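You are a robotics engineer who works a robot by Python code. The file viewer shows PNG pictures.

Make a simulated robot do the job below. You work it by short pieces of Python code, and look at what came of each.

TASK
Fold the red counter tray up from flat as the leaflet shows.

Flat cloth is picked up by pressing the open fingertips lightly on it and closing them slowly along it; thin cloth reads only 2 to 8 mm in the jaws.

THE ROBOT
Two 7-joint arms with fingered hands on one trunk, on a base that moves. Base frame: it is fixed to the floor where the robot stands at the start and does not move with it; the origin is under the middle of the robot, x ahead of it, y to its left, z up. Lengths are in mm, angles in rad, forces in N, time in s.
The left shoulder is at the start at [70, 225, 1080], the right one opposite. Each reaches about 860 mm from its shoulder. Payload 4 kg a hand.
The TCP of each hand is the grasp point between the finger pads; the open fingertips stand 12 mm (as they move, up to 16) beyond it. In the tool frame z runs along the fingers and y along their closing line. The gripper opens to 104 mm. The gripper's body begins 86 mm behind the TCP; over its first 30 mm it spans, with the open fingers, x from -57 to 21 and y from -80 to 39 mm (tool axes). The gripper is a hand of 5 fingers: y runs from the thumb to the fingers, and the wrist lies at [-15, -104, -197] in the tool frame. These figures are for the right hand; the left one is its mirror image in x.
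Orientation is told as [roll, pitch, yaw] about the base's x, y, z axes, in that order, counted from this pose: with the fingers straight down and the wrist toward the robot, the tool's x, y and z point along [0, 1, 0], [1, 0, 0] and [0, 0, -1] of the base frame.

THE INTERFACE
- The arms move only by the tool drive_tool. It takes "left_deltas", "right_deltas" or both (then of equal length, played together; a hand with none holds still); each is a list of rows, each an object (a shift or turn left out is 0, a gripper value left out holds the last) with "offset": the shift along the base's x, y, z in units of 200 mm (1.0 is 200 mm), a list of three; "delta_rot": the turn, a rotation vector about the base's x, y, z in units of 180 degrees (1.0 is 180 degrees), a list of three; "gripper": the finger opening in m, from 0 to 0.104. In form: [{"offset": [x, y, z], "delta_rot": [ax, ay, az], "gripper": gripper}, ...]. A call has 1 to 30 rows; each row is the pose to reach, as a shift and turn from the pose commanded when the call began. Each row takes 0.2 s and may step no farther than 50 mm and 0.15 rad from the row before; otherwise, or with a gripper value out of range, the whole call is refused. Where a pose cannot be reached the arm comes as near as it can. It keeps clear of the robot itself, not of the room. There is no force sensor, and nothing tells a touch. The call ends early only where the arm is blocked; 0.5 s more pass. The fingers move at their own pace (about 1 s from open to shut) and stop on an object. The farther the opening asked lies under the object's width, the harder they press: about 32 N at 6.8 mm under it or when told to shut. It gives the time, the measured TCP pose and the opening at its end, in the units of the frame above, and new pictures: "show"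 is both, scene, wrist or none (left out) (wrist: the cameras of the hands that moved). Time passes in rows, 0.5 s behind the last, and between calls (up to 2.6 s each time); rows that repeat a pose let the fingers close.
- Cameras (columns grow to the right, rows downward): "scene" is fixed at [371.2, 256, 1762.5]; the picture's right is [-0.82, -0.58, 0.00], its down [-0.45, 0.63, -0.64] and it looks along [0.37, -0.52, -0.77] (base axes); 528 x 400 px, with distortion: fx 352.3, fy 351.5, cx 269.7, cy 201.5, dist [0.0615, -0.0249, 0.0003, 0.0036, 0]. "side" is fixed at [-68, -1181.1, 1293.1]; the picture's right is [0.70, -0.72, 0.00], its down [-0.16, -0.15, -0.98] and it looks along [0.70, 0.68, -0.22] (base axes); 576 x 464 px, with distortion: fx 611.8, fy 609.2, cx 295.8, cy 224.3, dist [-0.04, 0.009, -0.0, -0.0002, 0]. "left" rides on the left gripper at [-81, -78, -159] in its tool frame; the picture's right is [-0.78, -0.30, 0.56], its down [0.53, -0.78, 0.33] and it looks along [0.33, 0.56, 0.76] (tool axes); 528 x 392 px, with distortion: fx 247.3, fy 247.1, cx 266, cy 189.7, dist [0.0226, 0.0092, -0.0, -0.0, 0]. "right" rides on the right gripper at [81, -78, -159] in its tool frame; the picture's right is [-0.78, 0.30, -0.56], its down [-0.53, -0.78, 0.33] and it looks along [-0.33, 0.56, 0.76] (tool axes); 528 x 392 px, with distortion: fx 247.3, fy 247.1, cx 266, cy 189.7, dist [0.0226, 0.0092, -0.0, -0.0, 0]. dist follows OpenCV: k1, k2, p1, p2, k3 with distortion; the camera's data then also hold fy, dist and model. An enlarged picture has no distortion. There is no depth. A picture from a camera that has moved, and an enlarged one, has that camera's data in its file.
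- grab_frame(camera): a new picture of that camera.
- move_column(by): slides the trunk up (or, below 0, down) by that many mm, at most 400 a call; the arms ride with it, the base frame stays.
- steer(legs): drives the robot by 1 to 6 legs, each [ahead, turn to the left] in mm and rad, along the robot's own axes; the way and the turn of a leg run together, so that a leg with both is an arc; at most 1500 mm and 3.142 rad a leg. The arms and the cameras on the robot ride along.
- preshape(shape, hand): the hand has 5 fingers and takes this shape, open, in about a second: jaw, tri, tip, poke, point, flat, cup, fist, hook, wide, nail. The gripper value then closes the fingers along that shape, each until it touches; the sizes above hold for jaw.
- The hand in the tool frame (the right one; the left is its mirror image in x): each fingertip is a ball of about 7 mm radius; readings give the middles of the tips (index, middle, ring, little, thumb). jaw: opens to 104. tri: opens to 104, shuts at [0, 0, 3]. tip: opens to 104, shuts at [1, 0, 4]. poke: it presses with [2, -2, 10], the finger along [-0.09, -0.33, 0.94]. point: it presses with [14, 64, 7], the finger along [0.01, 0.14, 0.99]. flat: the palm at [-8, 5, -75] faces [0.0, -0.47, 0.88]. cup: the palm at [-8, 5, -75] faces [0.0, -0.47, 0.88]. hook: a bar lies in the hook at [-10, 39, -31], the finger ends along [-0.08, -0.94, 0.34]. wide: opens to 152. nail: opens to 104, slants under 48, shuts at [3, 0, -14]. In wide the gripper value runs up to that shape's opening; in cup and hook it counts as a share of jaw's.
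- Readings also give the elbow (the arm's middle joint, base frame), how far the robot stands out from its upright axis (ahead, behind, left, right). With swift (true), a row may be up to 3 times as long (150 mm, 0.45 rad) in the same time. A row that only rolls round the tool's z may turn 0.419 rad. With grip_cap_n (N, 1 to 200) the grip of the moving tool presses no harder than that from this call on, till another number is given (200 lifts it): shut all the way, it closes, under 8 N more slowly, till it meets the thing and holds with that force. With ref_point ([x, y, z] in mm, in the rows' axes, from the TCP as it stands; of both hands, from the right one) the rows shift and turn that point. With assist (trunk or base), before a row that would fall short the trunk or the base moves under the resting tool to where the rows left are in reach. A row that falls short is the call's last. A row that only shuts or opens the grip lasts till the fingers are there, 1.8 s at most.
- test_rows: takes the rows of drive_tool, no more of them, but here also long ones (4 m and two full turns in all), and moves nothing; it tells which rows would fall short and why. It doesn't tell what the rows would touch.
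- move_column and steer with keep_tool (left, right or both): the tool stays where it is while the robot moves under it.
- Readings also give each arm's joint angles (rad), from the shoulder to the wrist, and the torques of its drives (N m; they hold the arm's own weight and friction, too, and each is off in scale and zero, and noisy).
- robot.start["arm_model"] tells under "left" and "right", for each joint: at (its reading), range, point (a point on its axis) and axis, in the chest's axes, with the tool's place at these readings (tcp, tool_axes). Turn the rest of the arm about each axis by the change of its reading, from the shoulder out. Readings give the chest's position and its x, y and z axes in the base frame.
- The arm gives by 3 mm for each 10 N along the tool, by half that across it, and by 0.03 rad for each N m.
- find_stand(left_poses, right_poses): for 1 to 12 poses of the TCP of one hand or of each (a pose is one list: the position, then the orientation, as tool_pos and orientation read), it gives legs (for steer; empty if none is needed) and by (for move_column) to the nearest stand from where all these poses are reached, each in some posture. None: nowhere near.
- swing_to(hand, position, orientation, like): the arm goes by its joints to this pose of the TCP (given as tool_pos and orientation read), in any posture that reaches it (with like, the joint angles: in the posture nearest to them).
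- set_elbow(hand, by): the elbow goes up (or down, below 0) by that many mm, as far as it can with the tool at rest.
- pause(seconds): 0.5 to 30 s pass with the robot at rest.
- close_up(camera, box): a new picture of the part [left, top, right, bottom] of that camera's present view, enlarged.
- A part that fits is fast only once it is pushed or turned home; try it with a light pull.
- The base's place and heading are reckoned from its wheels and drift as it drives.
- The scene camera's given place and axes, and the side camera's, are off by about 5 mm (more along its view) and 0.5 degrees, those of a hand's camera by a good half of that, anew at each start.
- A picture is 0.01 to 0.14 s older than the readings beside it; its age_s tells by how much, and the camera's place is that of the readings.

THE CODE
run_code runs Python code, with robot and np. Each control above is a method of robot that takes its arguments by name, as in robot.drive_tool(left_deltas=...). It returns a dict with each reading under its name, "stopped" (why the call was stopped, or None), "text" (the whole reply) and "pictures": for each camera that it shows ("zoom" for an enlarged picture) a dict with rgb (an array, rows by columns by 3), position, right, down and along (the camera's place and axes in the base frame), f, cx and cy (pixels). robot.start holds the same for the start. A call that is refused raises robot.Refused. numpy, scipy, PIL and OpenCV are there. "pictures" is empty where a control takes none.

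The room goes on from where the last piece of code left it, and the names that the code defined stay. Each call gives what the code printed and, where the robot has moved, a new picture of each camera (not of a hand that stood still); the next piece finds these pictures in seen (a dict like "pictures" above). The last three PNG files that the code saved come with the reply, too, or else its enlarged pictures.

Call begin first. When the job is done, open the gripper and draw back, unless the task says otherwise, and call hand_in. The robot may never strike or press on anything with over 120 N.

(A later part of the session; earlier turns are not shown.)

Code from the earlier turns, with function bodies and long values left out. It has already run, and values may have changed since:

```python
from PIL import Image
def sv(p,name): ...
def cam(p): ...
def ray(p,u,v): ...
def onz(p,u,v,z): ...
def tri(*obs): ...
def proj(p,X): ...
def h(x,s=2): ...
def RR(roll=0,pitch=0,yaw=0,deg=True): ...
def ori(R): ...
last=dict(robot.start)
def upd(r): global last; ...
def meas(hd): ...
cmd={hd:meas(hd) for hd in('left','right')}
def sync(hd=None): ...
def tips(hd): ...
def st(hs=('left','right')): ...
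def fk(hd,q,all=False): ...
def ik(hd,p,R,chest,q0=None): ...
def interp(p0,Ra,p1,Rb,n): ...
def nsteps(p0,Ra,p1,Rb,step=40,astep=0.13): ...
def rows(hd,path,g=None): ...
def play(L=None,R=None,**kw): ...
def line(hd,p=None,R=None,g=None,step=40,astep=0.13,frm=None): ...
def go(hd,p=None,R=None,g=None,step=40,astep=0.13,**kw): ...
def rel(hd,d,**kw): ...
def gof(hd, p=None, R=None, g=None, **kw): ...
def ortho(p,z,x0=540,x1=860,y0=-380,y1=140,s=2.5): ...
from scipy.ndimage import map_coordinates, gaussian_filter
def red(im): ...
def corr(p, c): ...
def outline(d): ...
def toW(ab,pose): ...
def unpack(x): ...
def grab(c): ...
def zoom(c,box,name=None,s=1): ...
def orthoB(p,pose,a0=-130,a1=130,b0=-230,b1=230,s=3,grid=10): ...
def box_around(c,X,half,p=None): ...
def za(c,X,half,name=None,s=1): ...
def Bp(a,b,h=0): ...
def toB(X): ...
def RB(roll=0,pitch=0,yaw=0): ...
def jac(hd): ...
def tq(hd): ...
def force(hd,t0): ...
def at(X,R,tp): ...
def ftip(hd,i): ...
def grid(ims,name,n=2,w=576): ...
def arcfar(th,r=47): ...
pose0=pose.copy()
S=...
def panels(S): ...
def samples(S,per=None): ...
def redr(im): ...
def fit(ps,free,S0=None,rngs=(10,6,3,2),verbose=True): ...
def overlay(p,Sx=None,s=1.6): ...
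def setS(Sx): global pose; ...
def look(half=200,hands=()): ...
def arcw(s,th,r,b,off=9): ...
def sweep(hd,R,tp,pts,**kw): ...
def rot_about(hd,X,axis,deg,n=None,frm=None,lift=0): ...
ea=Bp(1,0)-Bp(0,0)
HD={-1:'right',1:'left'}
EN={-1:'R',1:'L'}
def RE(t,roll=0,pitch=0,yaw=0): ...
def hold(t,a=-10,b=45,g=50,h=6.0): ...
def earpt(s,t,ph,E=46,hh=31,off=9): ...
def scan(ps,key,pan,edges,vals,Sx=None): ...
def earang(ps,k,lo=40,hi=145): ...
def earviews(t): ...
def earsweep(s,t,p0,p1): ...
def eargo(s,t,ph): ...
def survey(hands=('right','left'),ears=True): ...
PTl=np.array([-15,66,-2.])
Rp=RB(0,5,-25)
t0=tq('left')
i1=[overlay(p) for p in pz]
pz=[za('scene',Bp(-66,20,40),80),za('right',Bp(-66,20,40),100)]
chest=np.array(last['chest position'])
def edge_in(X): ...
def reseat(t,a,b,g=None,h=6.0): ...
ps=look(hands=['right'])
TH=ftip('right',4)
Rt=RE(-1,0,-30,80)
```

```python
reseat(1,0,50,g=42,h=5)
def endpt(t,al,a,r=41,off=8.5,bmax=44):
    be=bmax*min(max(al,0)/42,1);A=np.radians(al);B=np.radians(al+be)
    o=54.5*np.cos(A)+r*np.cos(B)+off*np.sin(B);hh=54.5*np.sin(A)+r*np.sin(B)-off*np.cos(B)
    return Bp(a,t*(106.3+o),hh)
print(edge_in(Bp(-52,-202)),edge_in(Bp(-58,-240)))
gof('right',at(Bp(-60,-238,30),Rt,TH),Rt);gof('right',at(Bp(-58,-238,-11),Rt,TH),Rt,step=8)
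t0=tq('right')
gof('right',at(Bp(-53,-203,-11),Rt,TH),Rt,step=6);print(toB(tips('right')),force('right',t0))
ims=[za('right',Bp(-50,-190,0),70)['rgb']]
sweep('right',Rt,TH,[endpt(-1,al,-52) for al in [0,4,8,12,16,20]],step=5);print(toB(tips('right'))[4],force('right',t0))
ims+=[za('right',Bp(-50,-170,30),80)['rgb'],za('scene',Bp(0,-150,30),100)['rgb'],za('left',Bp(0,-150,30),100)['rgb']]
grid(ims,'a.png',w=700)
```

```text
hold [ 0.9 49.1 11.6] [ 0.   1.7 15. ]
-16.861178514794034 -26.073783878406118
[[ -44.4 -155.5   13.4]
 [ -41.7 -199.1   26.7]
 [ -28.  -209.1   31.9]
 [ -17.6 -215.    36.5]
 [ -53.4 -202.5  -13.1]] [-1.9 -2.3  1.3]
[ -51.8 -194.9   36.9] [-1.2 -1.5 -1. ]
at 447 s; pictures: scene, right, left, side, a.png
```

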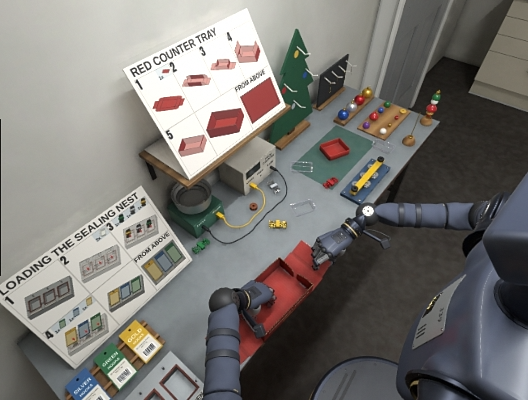

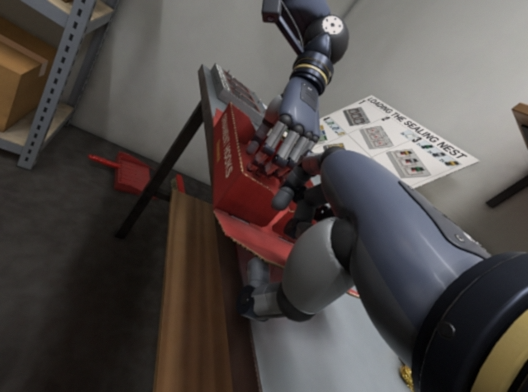

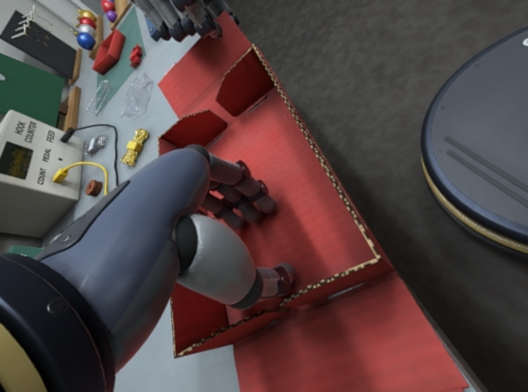

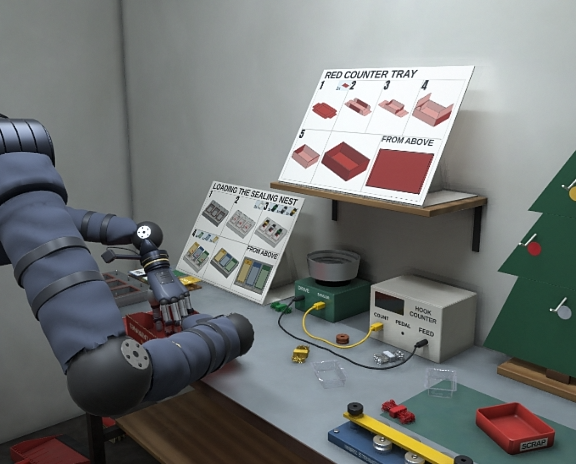

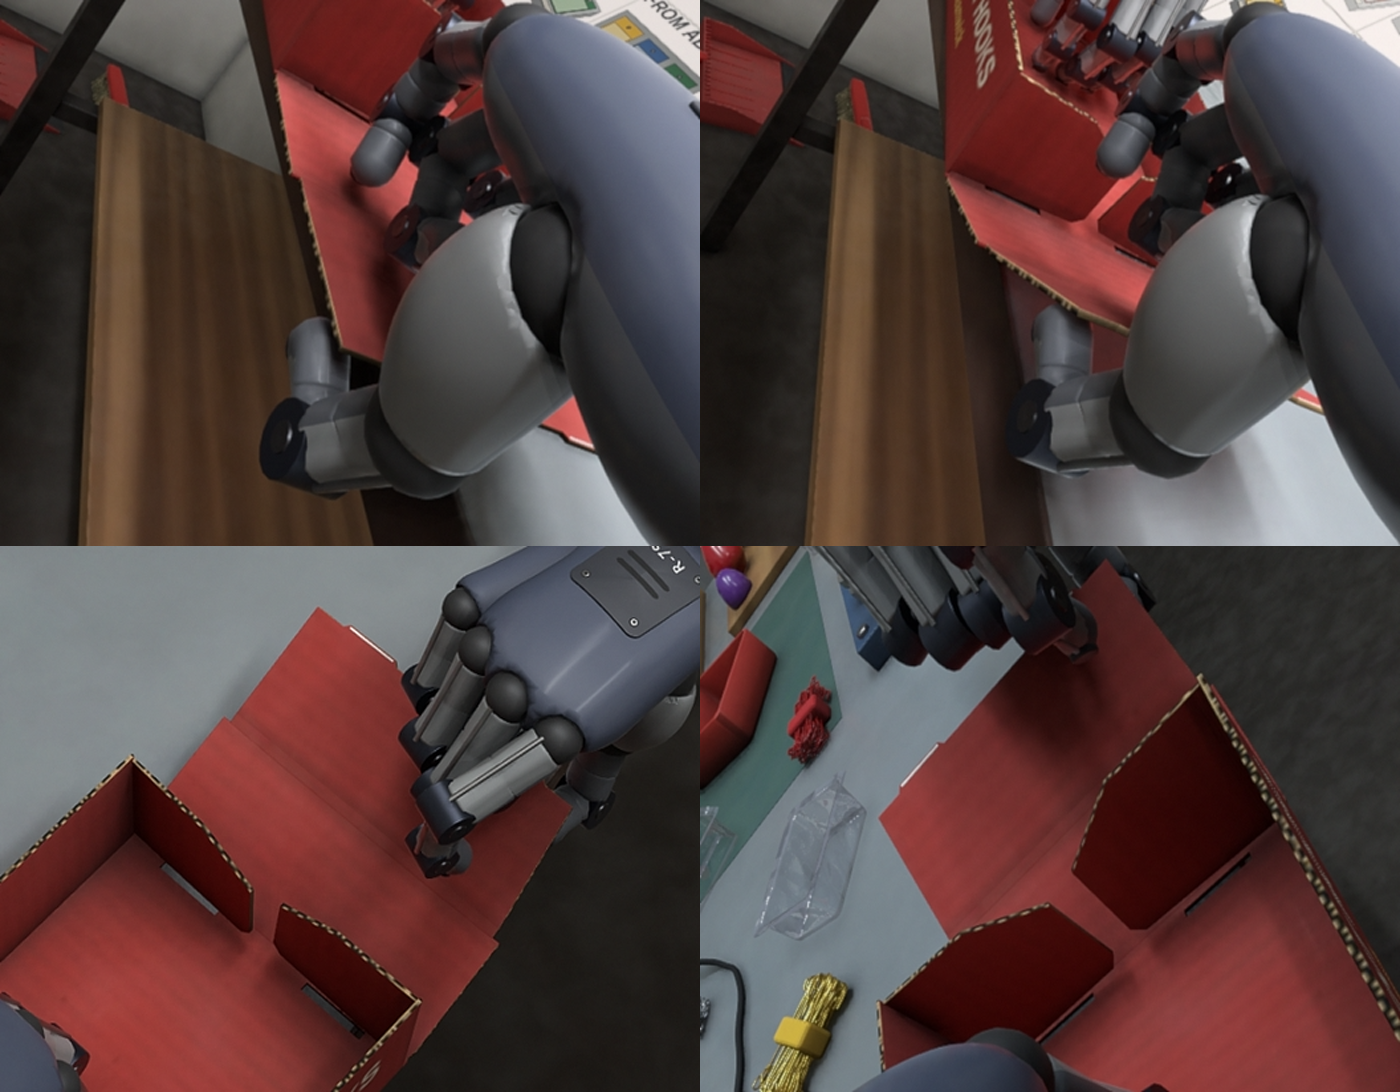

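```python
def endfit(t,ps,S0=None,al=None,be=None):
    m=EN[t];Sx=dict(S0 or S);G=[]
    for p in ps:
        f=gaussian_filter(np.log(p['rgb'].astype(float)+15),(1.0,1.0,0));gy,gx=np.gradient(f,axis=(0,1));G.append((gx,gy))
    def score(V,edges):
        tot=0
        for p,(gx,gy) in zip(ps,G):
            for i,j in edges:
                uv=proj(p,np.linspace(V[i],V[j],30));d=uv[-1]-uv[0];n=np.array([d[1],-d[0]])/(np.linalg.norm(d)+1e-9)
                g=np.stack([map_coordinates(gx[...,c],uv.T[::-1],order=1)*n[0]+map_coordinates(gy[...,c],uv.T[::-1],order=1)*n[1] for c in range(3)],1)
                tot+=np.minimum(np.abs(g).mean(1),.12).sum()
        return tot
    best=(-1,)
    for a in np.arange(al[0],al[1],1.):
        s0=score(panels({**Sx,m:a})[m],[(0,1),(2,3)])
        for b in np.arange(be[0],be[1],2.):
            s=s0+score(panels({**Sx,m:a,m+'1':b/2,m+'2':b/2})[m+'f'],[(0,1),(1,2),(2,3)])
            if s>best[0]: best=(s,a,b)
    _,a,b=best;print('end',m,'wall',a,'flap',b);return {**Sx,m:float(a),m+'1':b/2,m+'2':b/2}
sweep('right',Rt,TH,[endpt(-1,al,-52+min(14,(al-20)*.6)) for al in [25,30,35,40,45,50,55]],step=5);print(toB(tips('right'))[4],force('right',t0))
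ps=[za('scene',Bp(0,-130,40),100),za('left',Bp(0,-130,40),100),za('right',Bp(-30,-130,50),100)]
Sx=endfit(-1,ps,al=(35,75),be=(0,70))
grid([overlay(p,Sx) for p in ps],'a.png',w=700)
```

```text
[ -42.6 -139.2   85.9] [-4.2 -4.  -0.3]
end R wall 69.0 flap 10.0
at 451 s; pictures: scene, right, side, a.png
```

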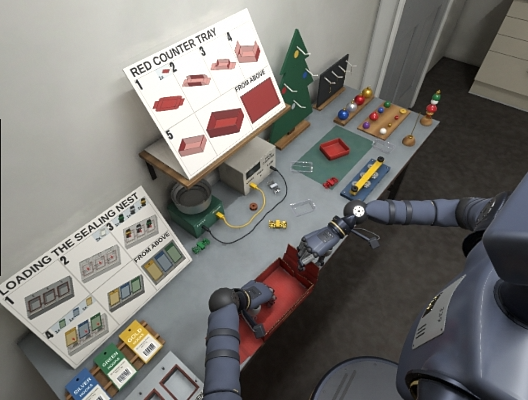

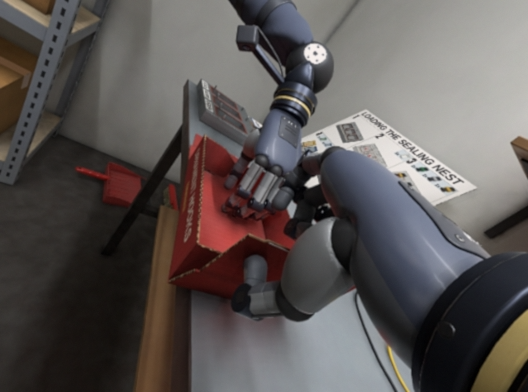

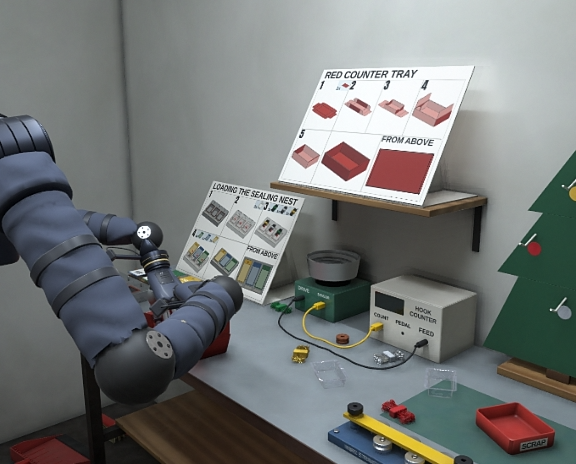

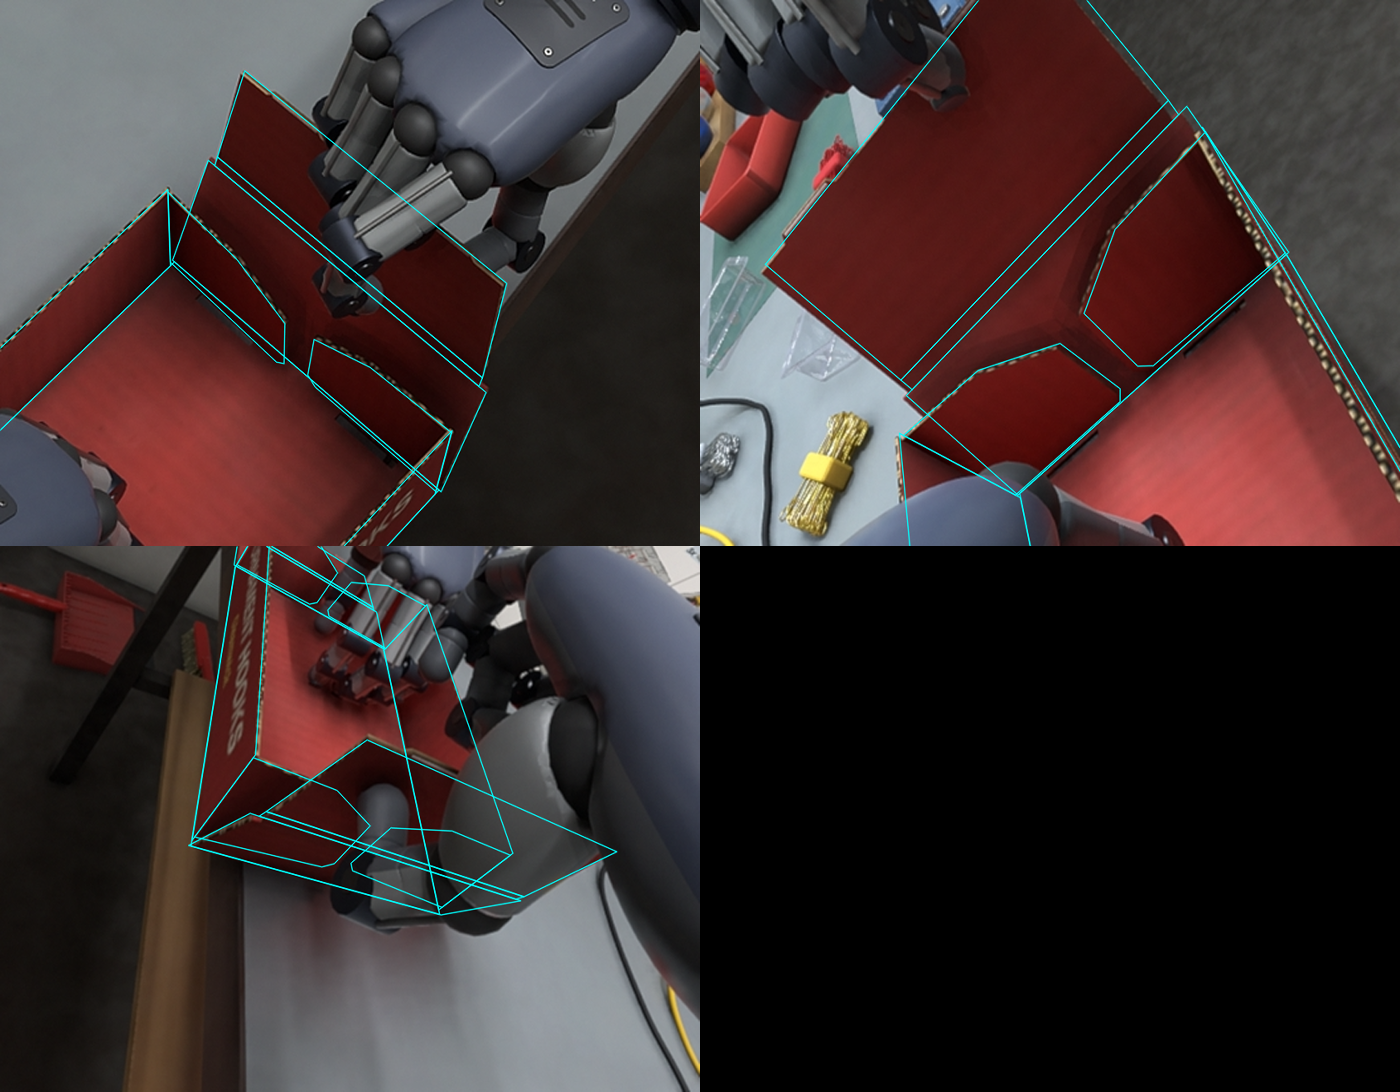

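```python
sweep('right',Rt,TH,[endpt(-1,al,-39,r=37,bmax=14) for al in [72,78,84,90]],step=5);print(toB(tips('right'))[4],force('right',t0))
ps=[za('scene',Bp(0,-110,50),100),za('left',Bp(0,-110,50),100),za('right',Bp(-30,-110,50),100)]
Sx=endfit(-1,ps,al=(75,100),be=(0,50));i1=[overlay(p,Sx) for p in ps]
sweep('right',Rt,TH,[endpt(-1,al,-39,r=38,bmax=5) for al in [85,75,65,55,45,38]]+[Bp(-39,-225,75),Bp(-39,-240,140)],step=10)
ps=[za('scene',Bp(0,-130,40),100),za('left',Bp(0,-130,40),100),za('right',Bp(-30,-130,50),100)]
Sx=endfit(-1,ps,al=(30,80),be=(-10,30));S.update(Sx)
grid(i1+[overlay(p,Sx) for p in ps],'a.png',n=3,w=560)
```

```text
[ -38.2 -107.8   89.8] [-5.  -5.3 -0. ]
end R wall 89.0 flap 14.0
end R wall 48.0 flap -2.0
at 458 s; pictures: scene, right, side, a.png
```

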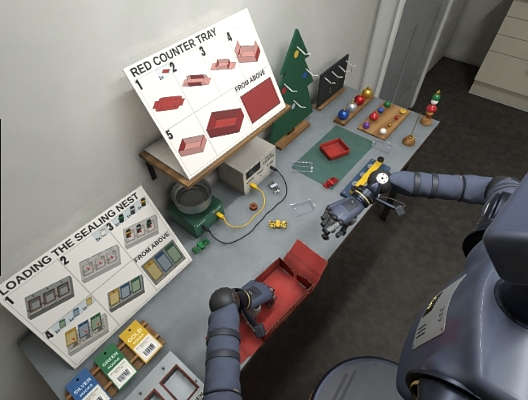

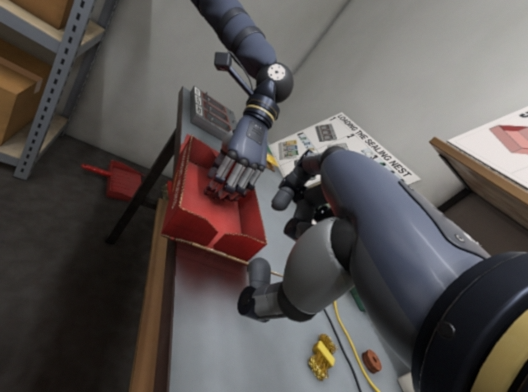

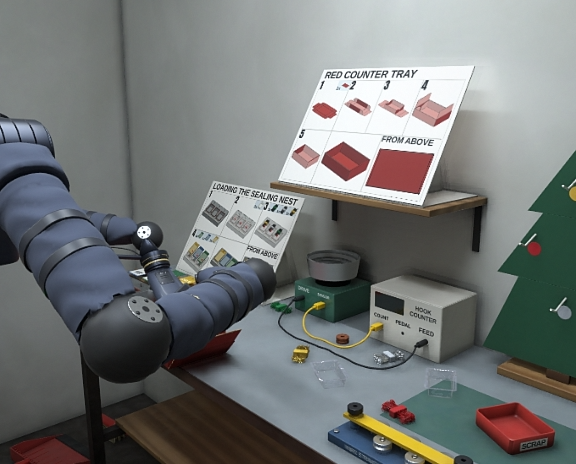

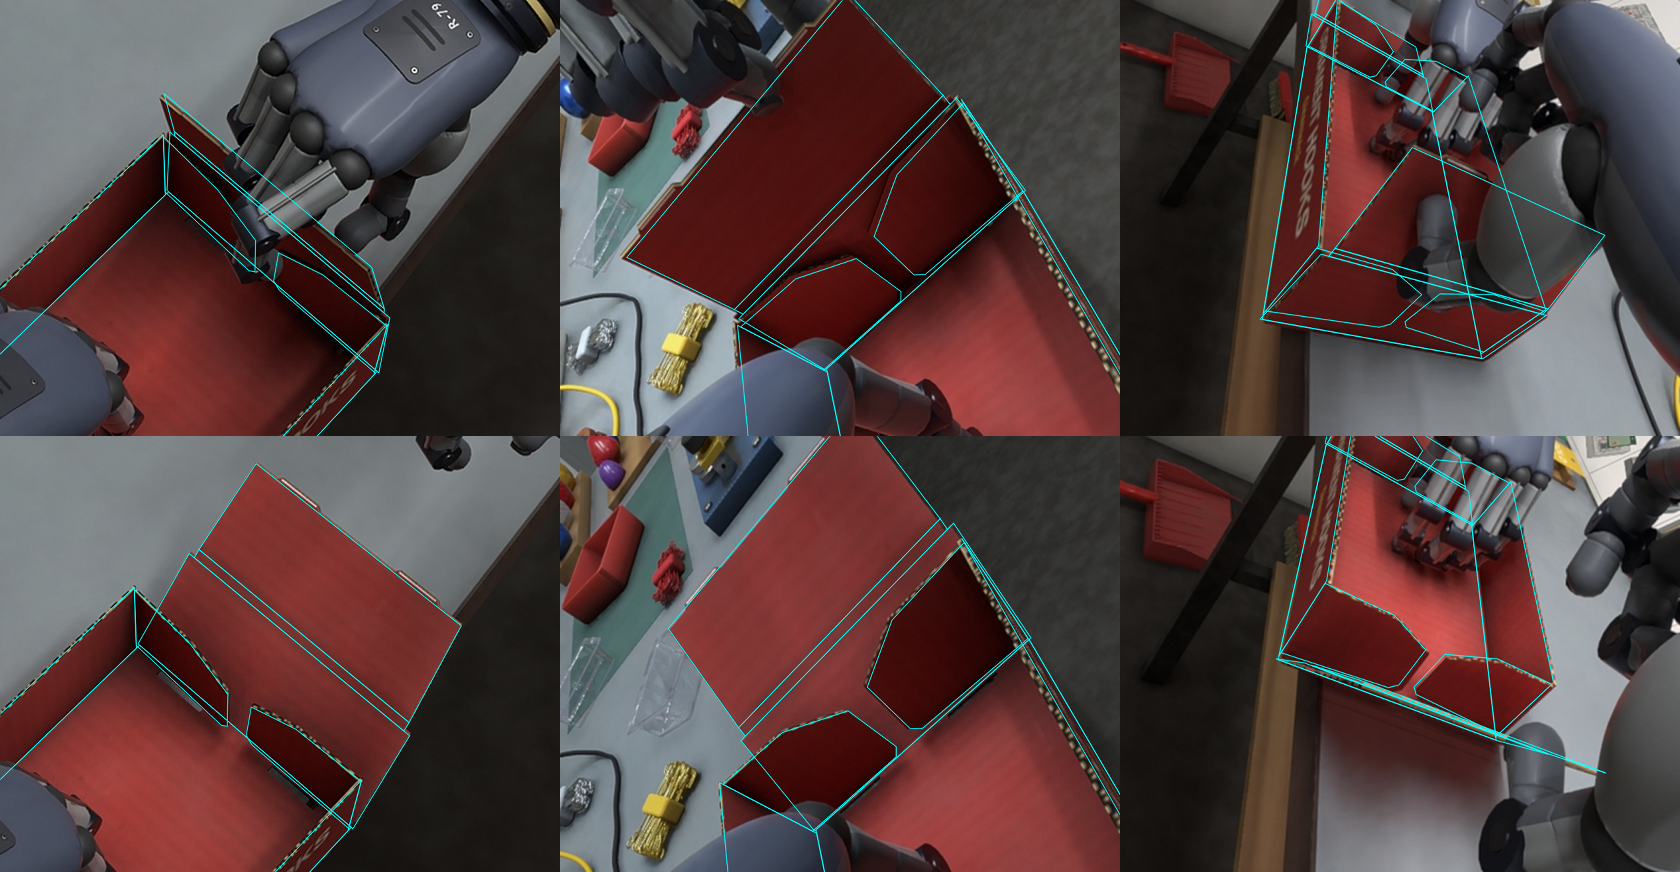

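```python
rel('left',[0,0,100],step=15);go('left',Bp(20,170,130),RE(1,0,0,80))
upd(robot.preshape(shape='point',hand='right'));PT=ftip('right',0)
Rp=RB(0,8,15)
go('right',at(Bp(-110,-150,130),Rp,PT),Rp);go('right',at(Bp(-95,-90,90),Rp,PT));gof('right',at(Bp(-90,-90,20),Rp,PT),Rp,step=15)
go('right',at(Bp(-45,-88,20),Rp,PT),step=4)
rel('right',-20*ea+[0,0,10],step=10);rel('right',[0,0,80])
ps=look(hands=['right','left']);setS(fit(ps,['x','y','yaw'],S0={**S,'x':S['x']+14,'yaw':S['yaw']+9},rngs=(20,14,8,4,3)))
print(edge_in(Bp(-52,202)),edge_in(Bp(0,0)))
grid([overlay(p) for p in ps],'a.png',w=700)
```

```text
{'x': 632.2, 'y': -128.1, 'yaw': -12.5} med 0.55 [107, 98, 34, 142]
25.296463917017917 46.8343060847733
at 474 s; pictures: scene, right, left, side, a.png
```

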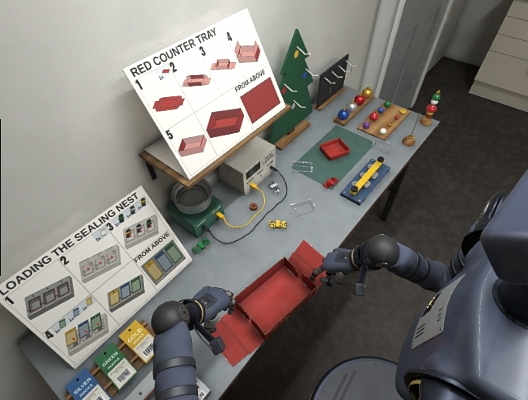

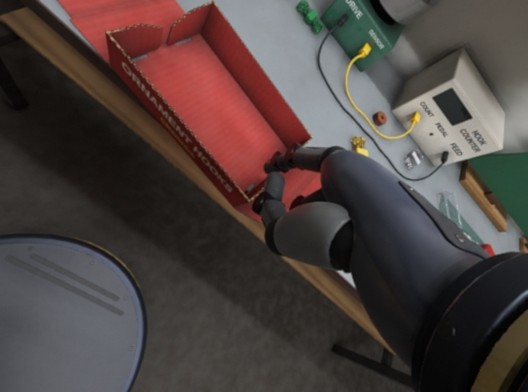

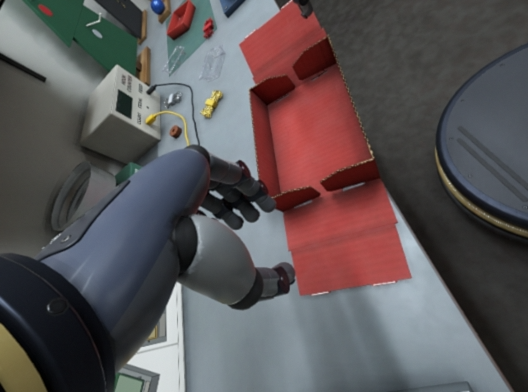

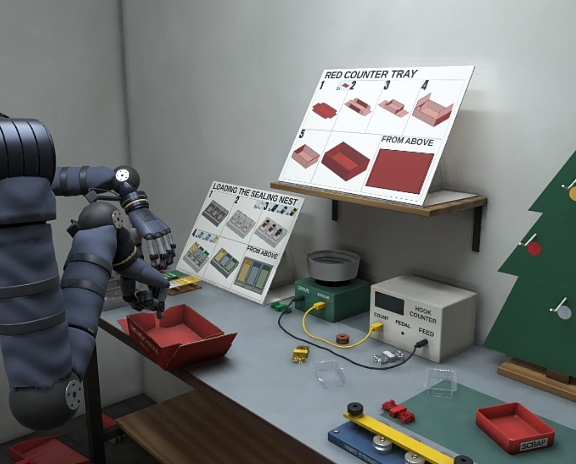

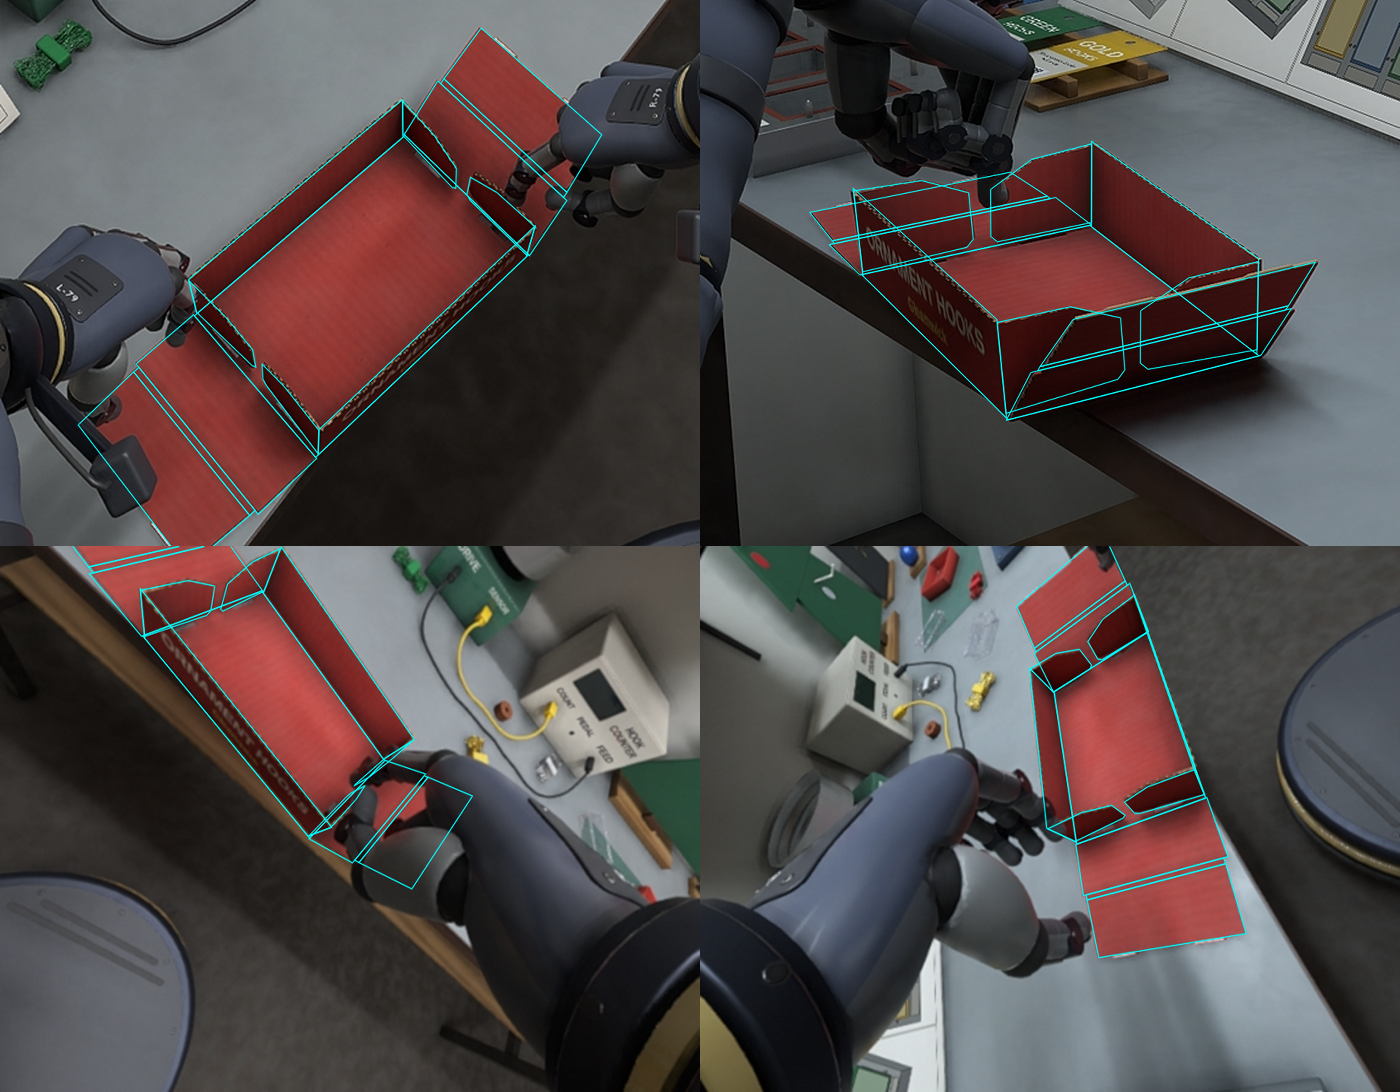

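```python
ea=Bp(1,0)-Bp(0,0);eb=Bp(0,1)-Bp(0,0)
def track(hands=('left',),rngs=(8,5,3),**k):
    ps=look(hands=hands);Sx=fit(ps,['x','y','yaw'],S0={**S,**k},rngs=rngs);S.update(Sx);return ps
upd(robot.pause(seconds=1));track();print(PT,last['right_fingertips'],toB(tips('right')))
ims=[]
go('right',at(Bp(-95,-85,90),Rp,PT));ps=track();ims.append(ps[1]['rgb'])
gof('right',at(Bp(-92,-85,22),Rp,PT),Rp,step=15);ps=track();ims.append(ps[1]['rgb'])
for aa in[-70,-58]:
    go('right',at(Bp(aa,-85,22),Rp,PT),step=3);ps=track(rngs=(12,8,4,3));ims.append(ps[1]['rgb']);print(toB(tips('right'))[0])
grid(ims,'a.png',w=700)
```

```text
{'x': 632.1, 'y': -128.0, 'yaw': -12.5} med 0.52 [109, 90, 142]
[13.7 66.3 -1.4] [[14.6, 63.1, -0.6], [-8.6, -7.4, -57.2], [-25.3, -10.1, -63.3], [-37.1, -10.8, -66.4], [18.0, 31.5, -27.3]] [[ -59.1  -83.4  107.2]
 [-110.3 -125.   173.3]
 [-106.7 -141.4  179.7]
 [-103.2 -152.6  182.9]
 [ -86.3  -88.9  138.1]]
{'x': 632.1, 'y': -128.1, 'yaw': -12.5} med 0.57 [111, 81, 143]
{'x': 632.2, 'y': -128.1, 'yaw': -12.5} med 0.57 [113, 77, 143]
{'x': 634.3, 'y': -128.2, 'yaw': -11.7} med 0.57 [107, 60, 140]
[-73.9 -83.7  21.1]
{'x': 642.2, 'y': -129.1, 'yaw': -8.4} med 0.71 [99, 72, 136]
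[-58.8 -83.3  21.6]
at 482 s; pictures: scene, right, side, a.png
```

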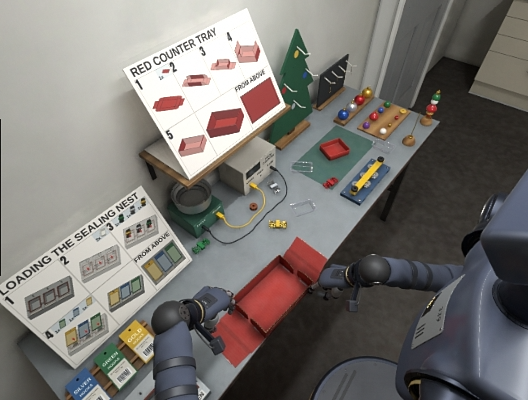

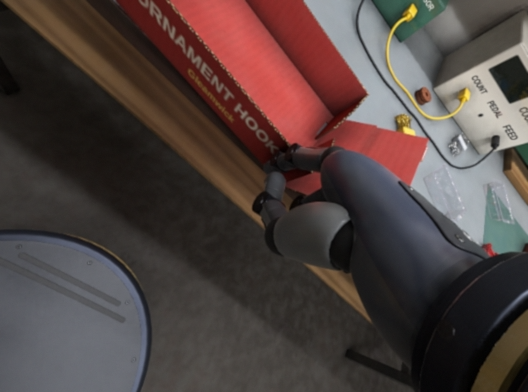

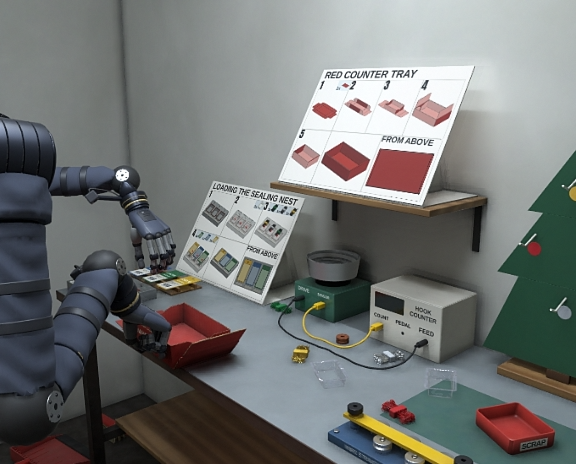

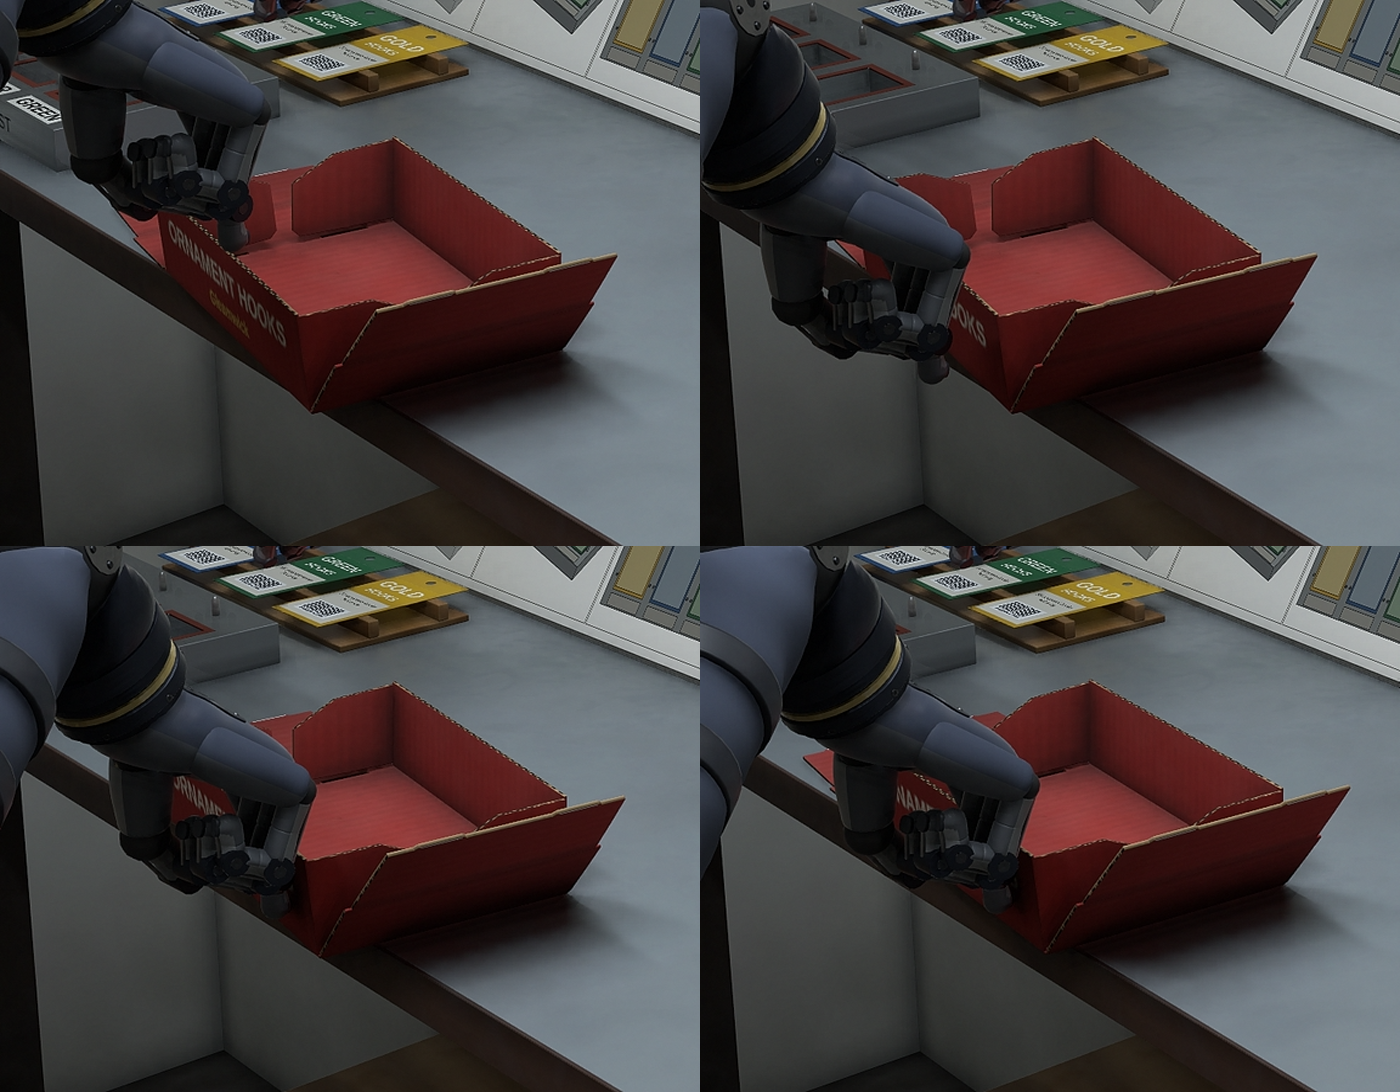

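```python
for aa in[-42,-27,-13]:
    go('right',at(Bp(aa,-85,22),Rp,PT),step=3);ps=track(rngs=(12,8,4,3),yaw=S['yaw']+3,x=S['x']+7)
setS(S);ea=Bp(1,0)-Bp(0,0);eb=Bp(0,1)-Bp(0,0)
print(toB(tips('right')))
rel('right',-35*ea,step=8);rel('right',[0,0,120]);ps=track(hands=('left','right'));setS(S)
print(edge_in(Bp(-52,202)),edge_in(Bp(0,0)))
grid([overlay(p) for p in ps],'a.png',w=600)
```

```text
{'x': 652.1, 'y': -130.0, 'yaw': -4.3} med 0.56 [100, 68, 113]
{'x': 661.7, 'y': -130.1, 'yaw': -0.4} med 0.7 [104, 86, 123]
{'x': 670.5, 'y': -129.9, 'yaw': 3.0} med 0.75 [113, 108, 120]
[[ -75.6  -73.9   22.7]
 [-136.1 -100.2   88.8]
 [-137.  -116.9   95.2]
 [-136.6 -128.7   98.4]
 [-103.2  -71.9   53.6]]
{'x': 671.2, 'y': -129.9, 'yaw': 3.2} med 0.77 [116, 129, 124, 101]
8.952335824078418 85.93351178870445
at 489 s; pictures: scene, right, side, a.png
```

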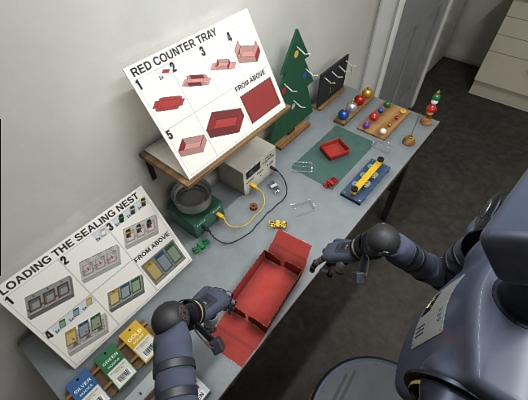

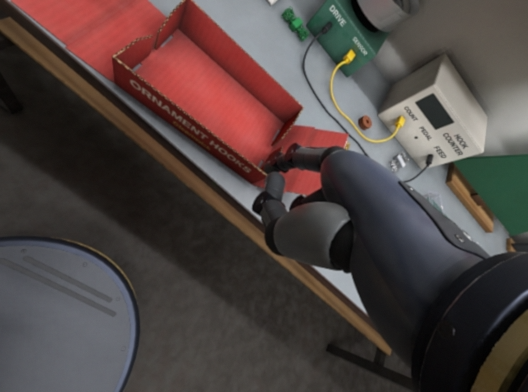

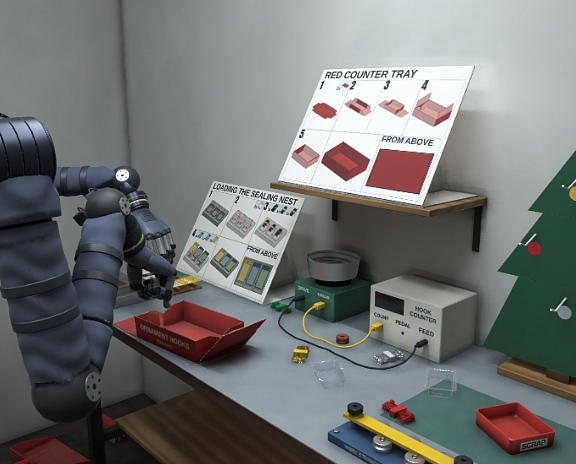

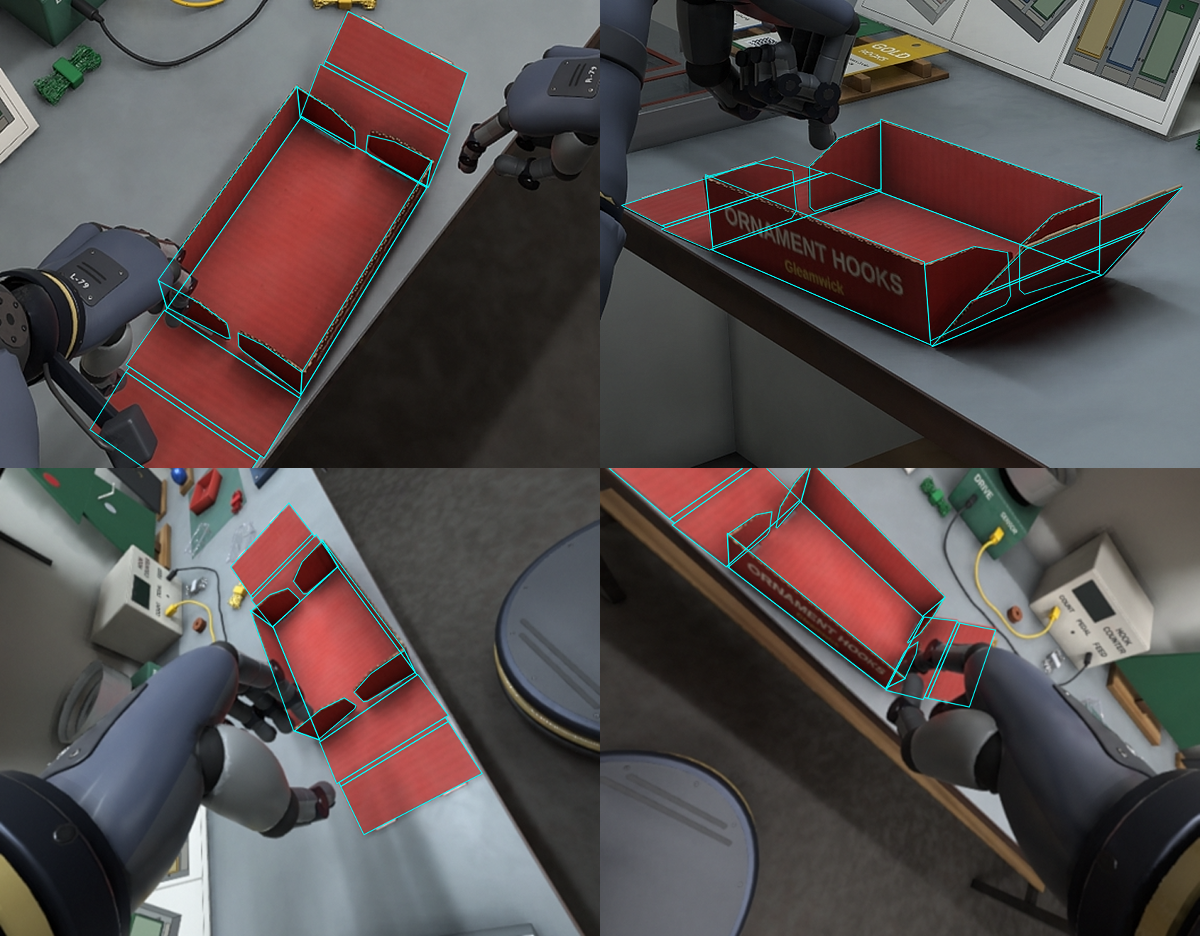

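```python
go('right',Bp(-20,-60,160),RE(-1,0,0,60));upd(robot.preshape(shape='jaw',hand='right'));go('right',Bp(2,-10,140),RE(-1,0,0,90),g=70)
hold(-1,a=2,b=10,g=70,h=7)
rel('right',[-33,0,0],step=3)
ps=track(x=S['x']-24,rngs=(12,8,4,3));setS(S);print(edge_in(Bp(-52,202)),edge_in(Bp(0,0)))
reseat(-1,0,48,g=42,h=5.5)
ps=track();setS(S);print(edge_in(Bp(-52,202)),edge_in(Bp(0,0)))
go('left',(640,60,930),RR(0,0,-20))
pL=grab('left');pS=za('side',(650,170,760),90,'b.png',1.3)
q=np.array([640.,60,770,0]);Image.fromarray(orthoB(pL,q,-80,200,-60,260,s=2.5,grid=20)).save('a.png')
```

```text
hold [ 1.5 -8.7 11.5] [-0.9 -2.3 10.6]
{'x': 661.5, 'y': -127.9, 'yaw': 4.1} med 0.66 [95, 48, 114]
-3.8705898309927846 76.1489684004244
hold [ -1.2 -45.9  11.8] [-2.6 -1.4 15.1]
{'x': 661.8, 'y': -128.0, 'yaw': 3.8} med 0.51 [89, 53, 102]
-2.7021856526377803 76.45169571590466
at 508 s; pictures: scene, right, left, side, b.png, a.png
```

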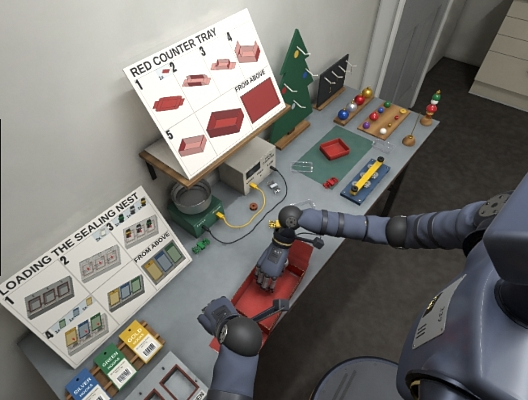

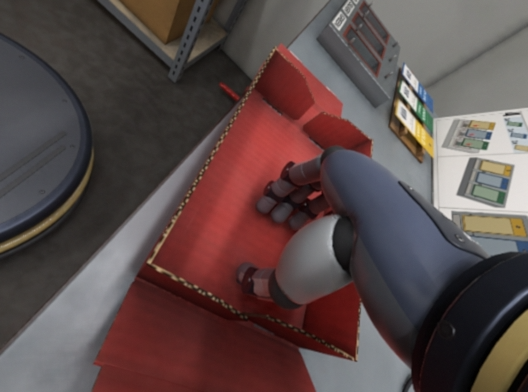

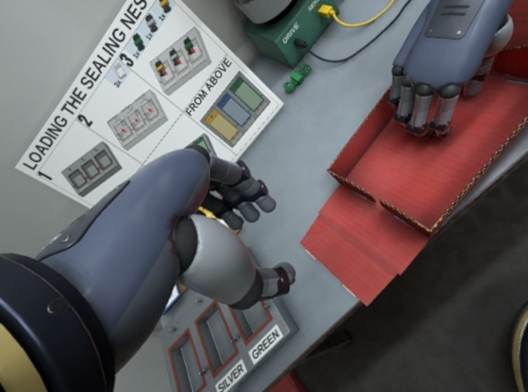

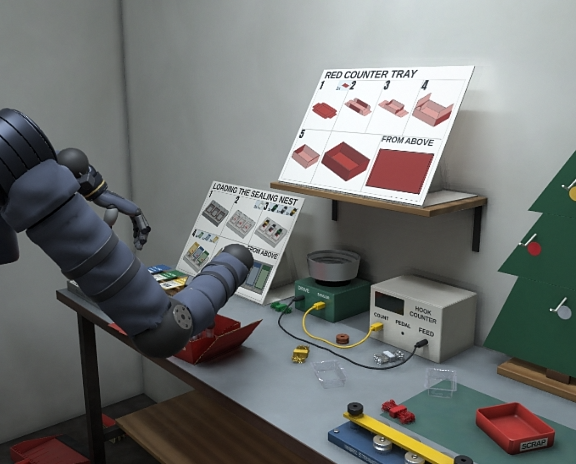

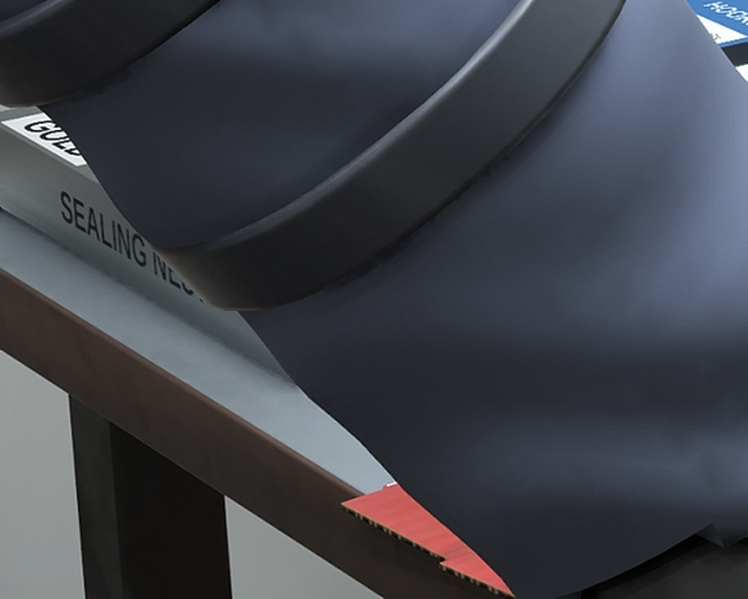

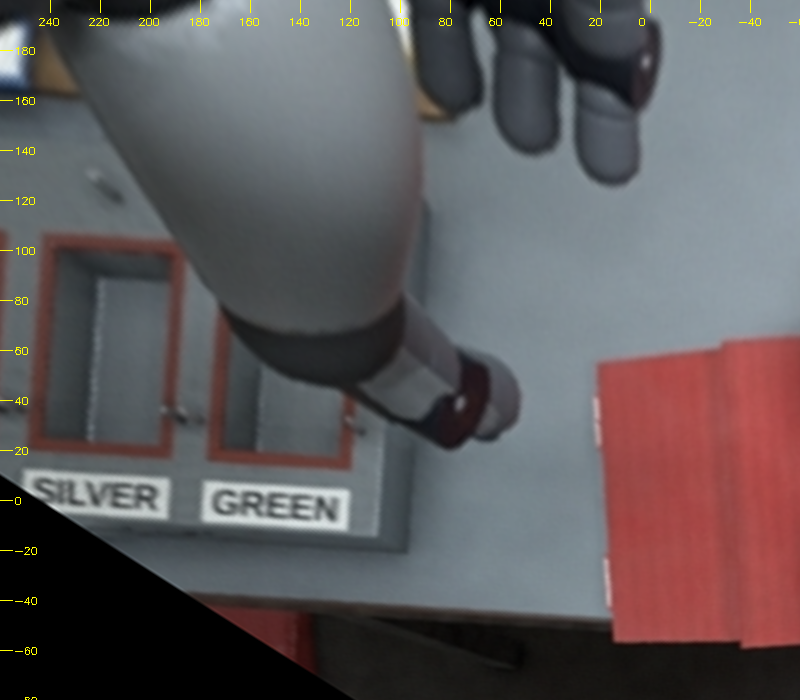

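```python
ea=Bp(1,0)-Bp(0,0);eb=Bp(0,1)-Bp(0,0)
p,R=cmd['right'];go('right',np.array([p[0],p[1],741.5+22]),step=6);gof('right',Bp(-30,-5,20),RE(-1,0,0,90),g=80,step=15)
for aa in[-52,-59,-65,-69]:
    go('right',Bp(aa,-5,20),step=3);ps=track(rngs=(10,6,3));
    X=toW(np.array([[-52,202.]]),[S['x'],S['y'],740,S['yaw']])[0];print(edge_in(X))
    if edge_in(X)<-14: break
setS(S);ea=Bp(1,0)-Bp(0,0);eb=Bp(0,1)-Bp(0,0)
gof('right',Bp(0,-48,22),RE(-1,0,0,90),g=42,step=15);reseat(-1,0,48,h=5)
ps=track();setS(S);print(edge_in(Bp(-52,202)),edge_in(Bp(0,0)))
grid([overlay(p) for p in ps],'a.png',w=600)
```

```text
{'x': 661.4, 'y': -129.2, 'yaw': 4.0} med 0.53 [96, 49, 103]
-3.657161062137803
{'x': 654.0, 'y': -128.1, 'yaw': 6.0} med 0.54 [92, 49, 85]
-17.61494351823353
hold [ -0.3 -47.1  13.1] [-5.5 -3.7 19. ]
{'x': 654.4, 'y': -127.1, 'yaw': 5.7} med 0.74 [81, 57, 81]
-16.27677580207353 68.95228232804618
at 519 s; pictures: scene, right, side, a.png
```

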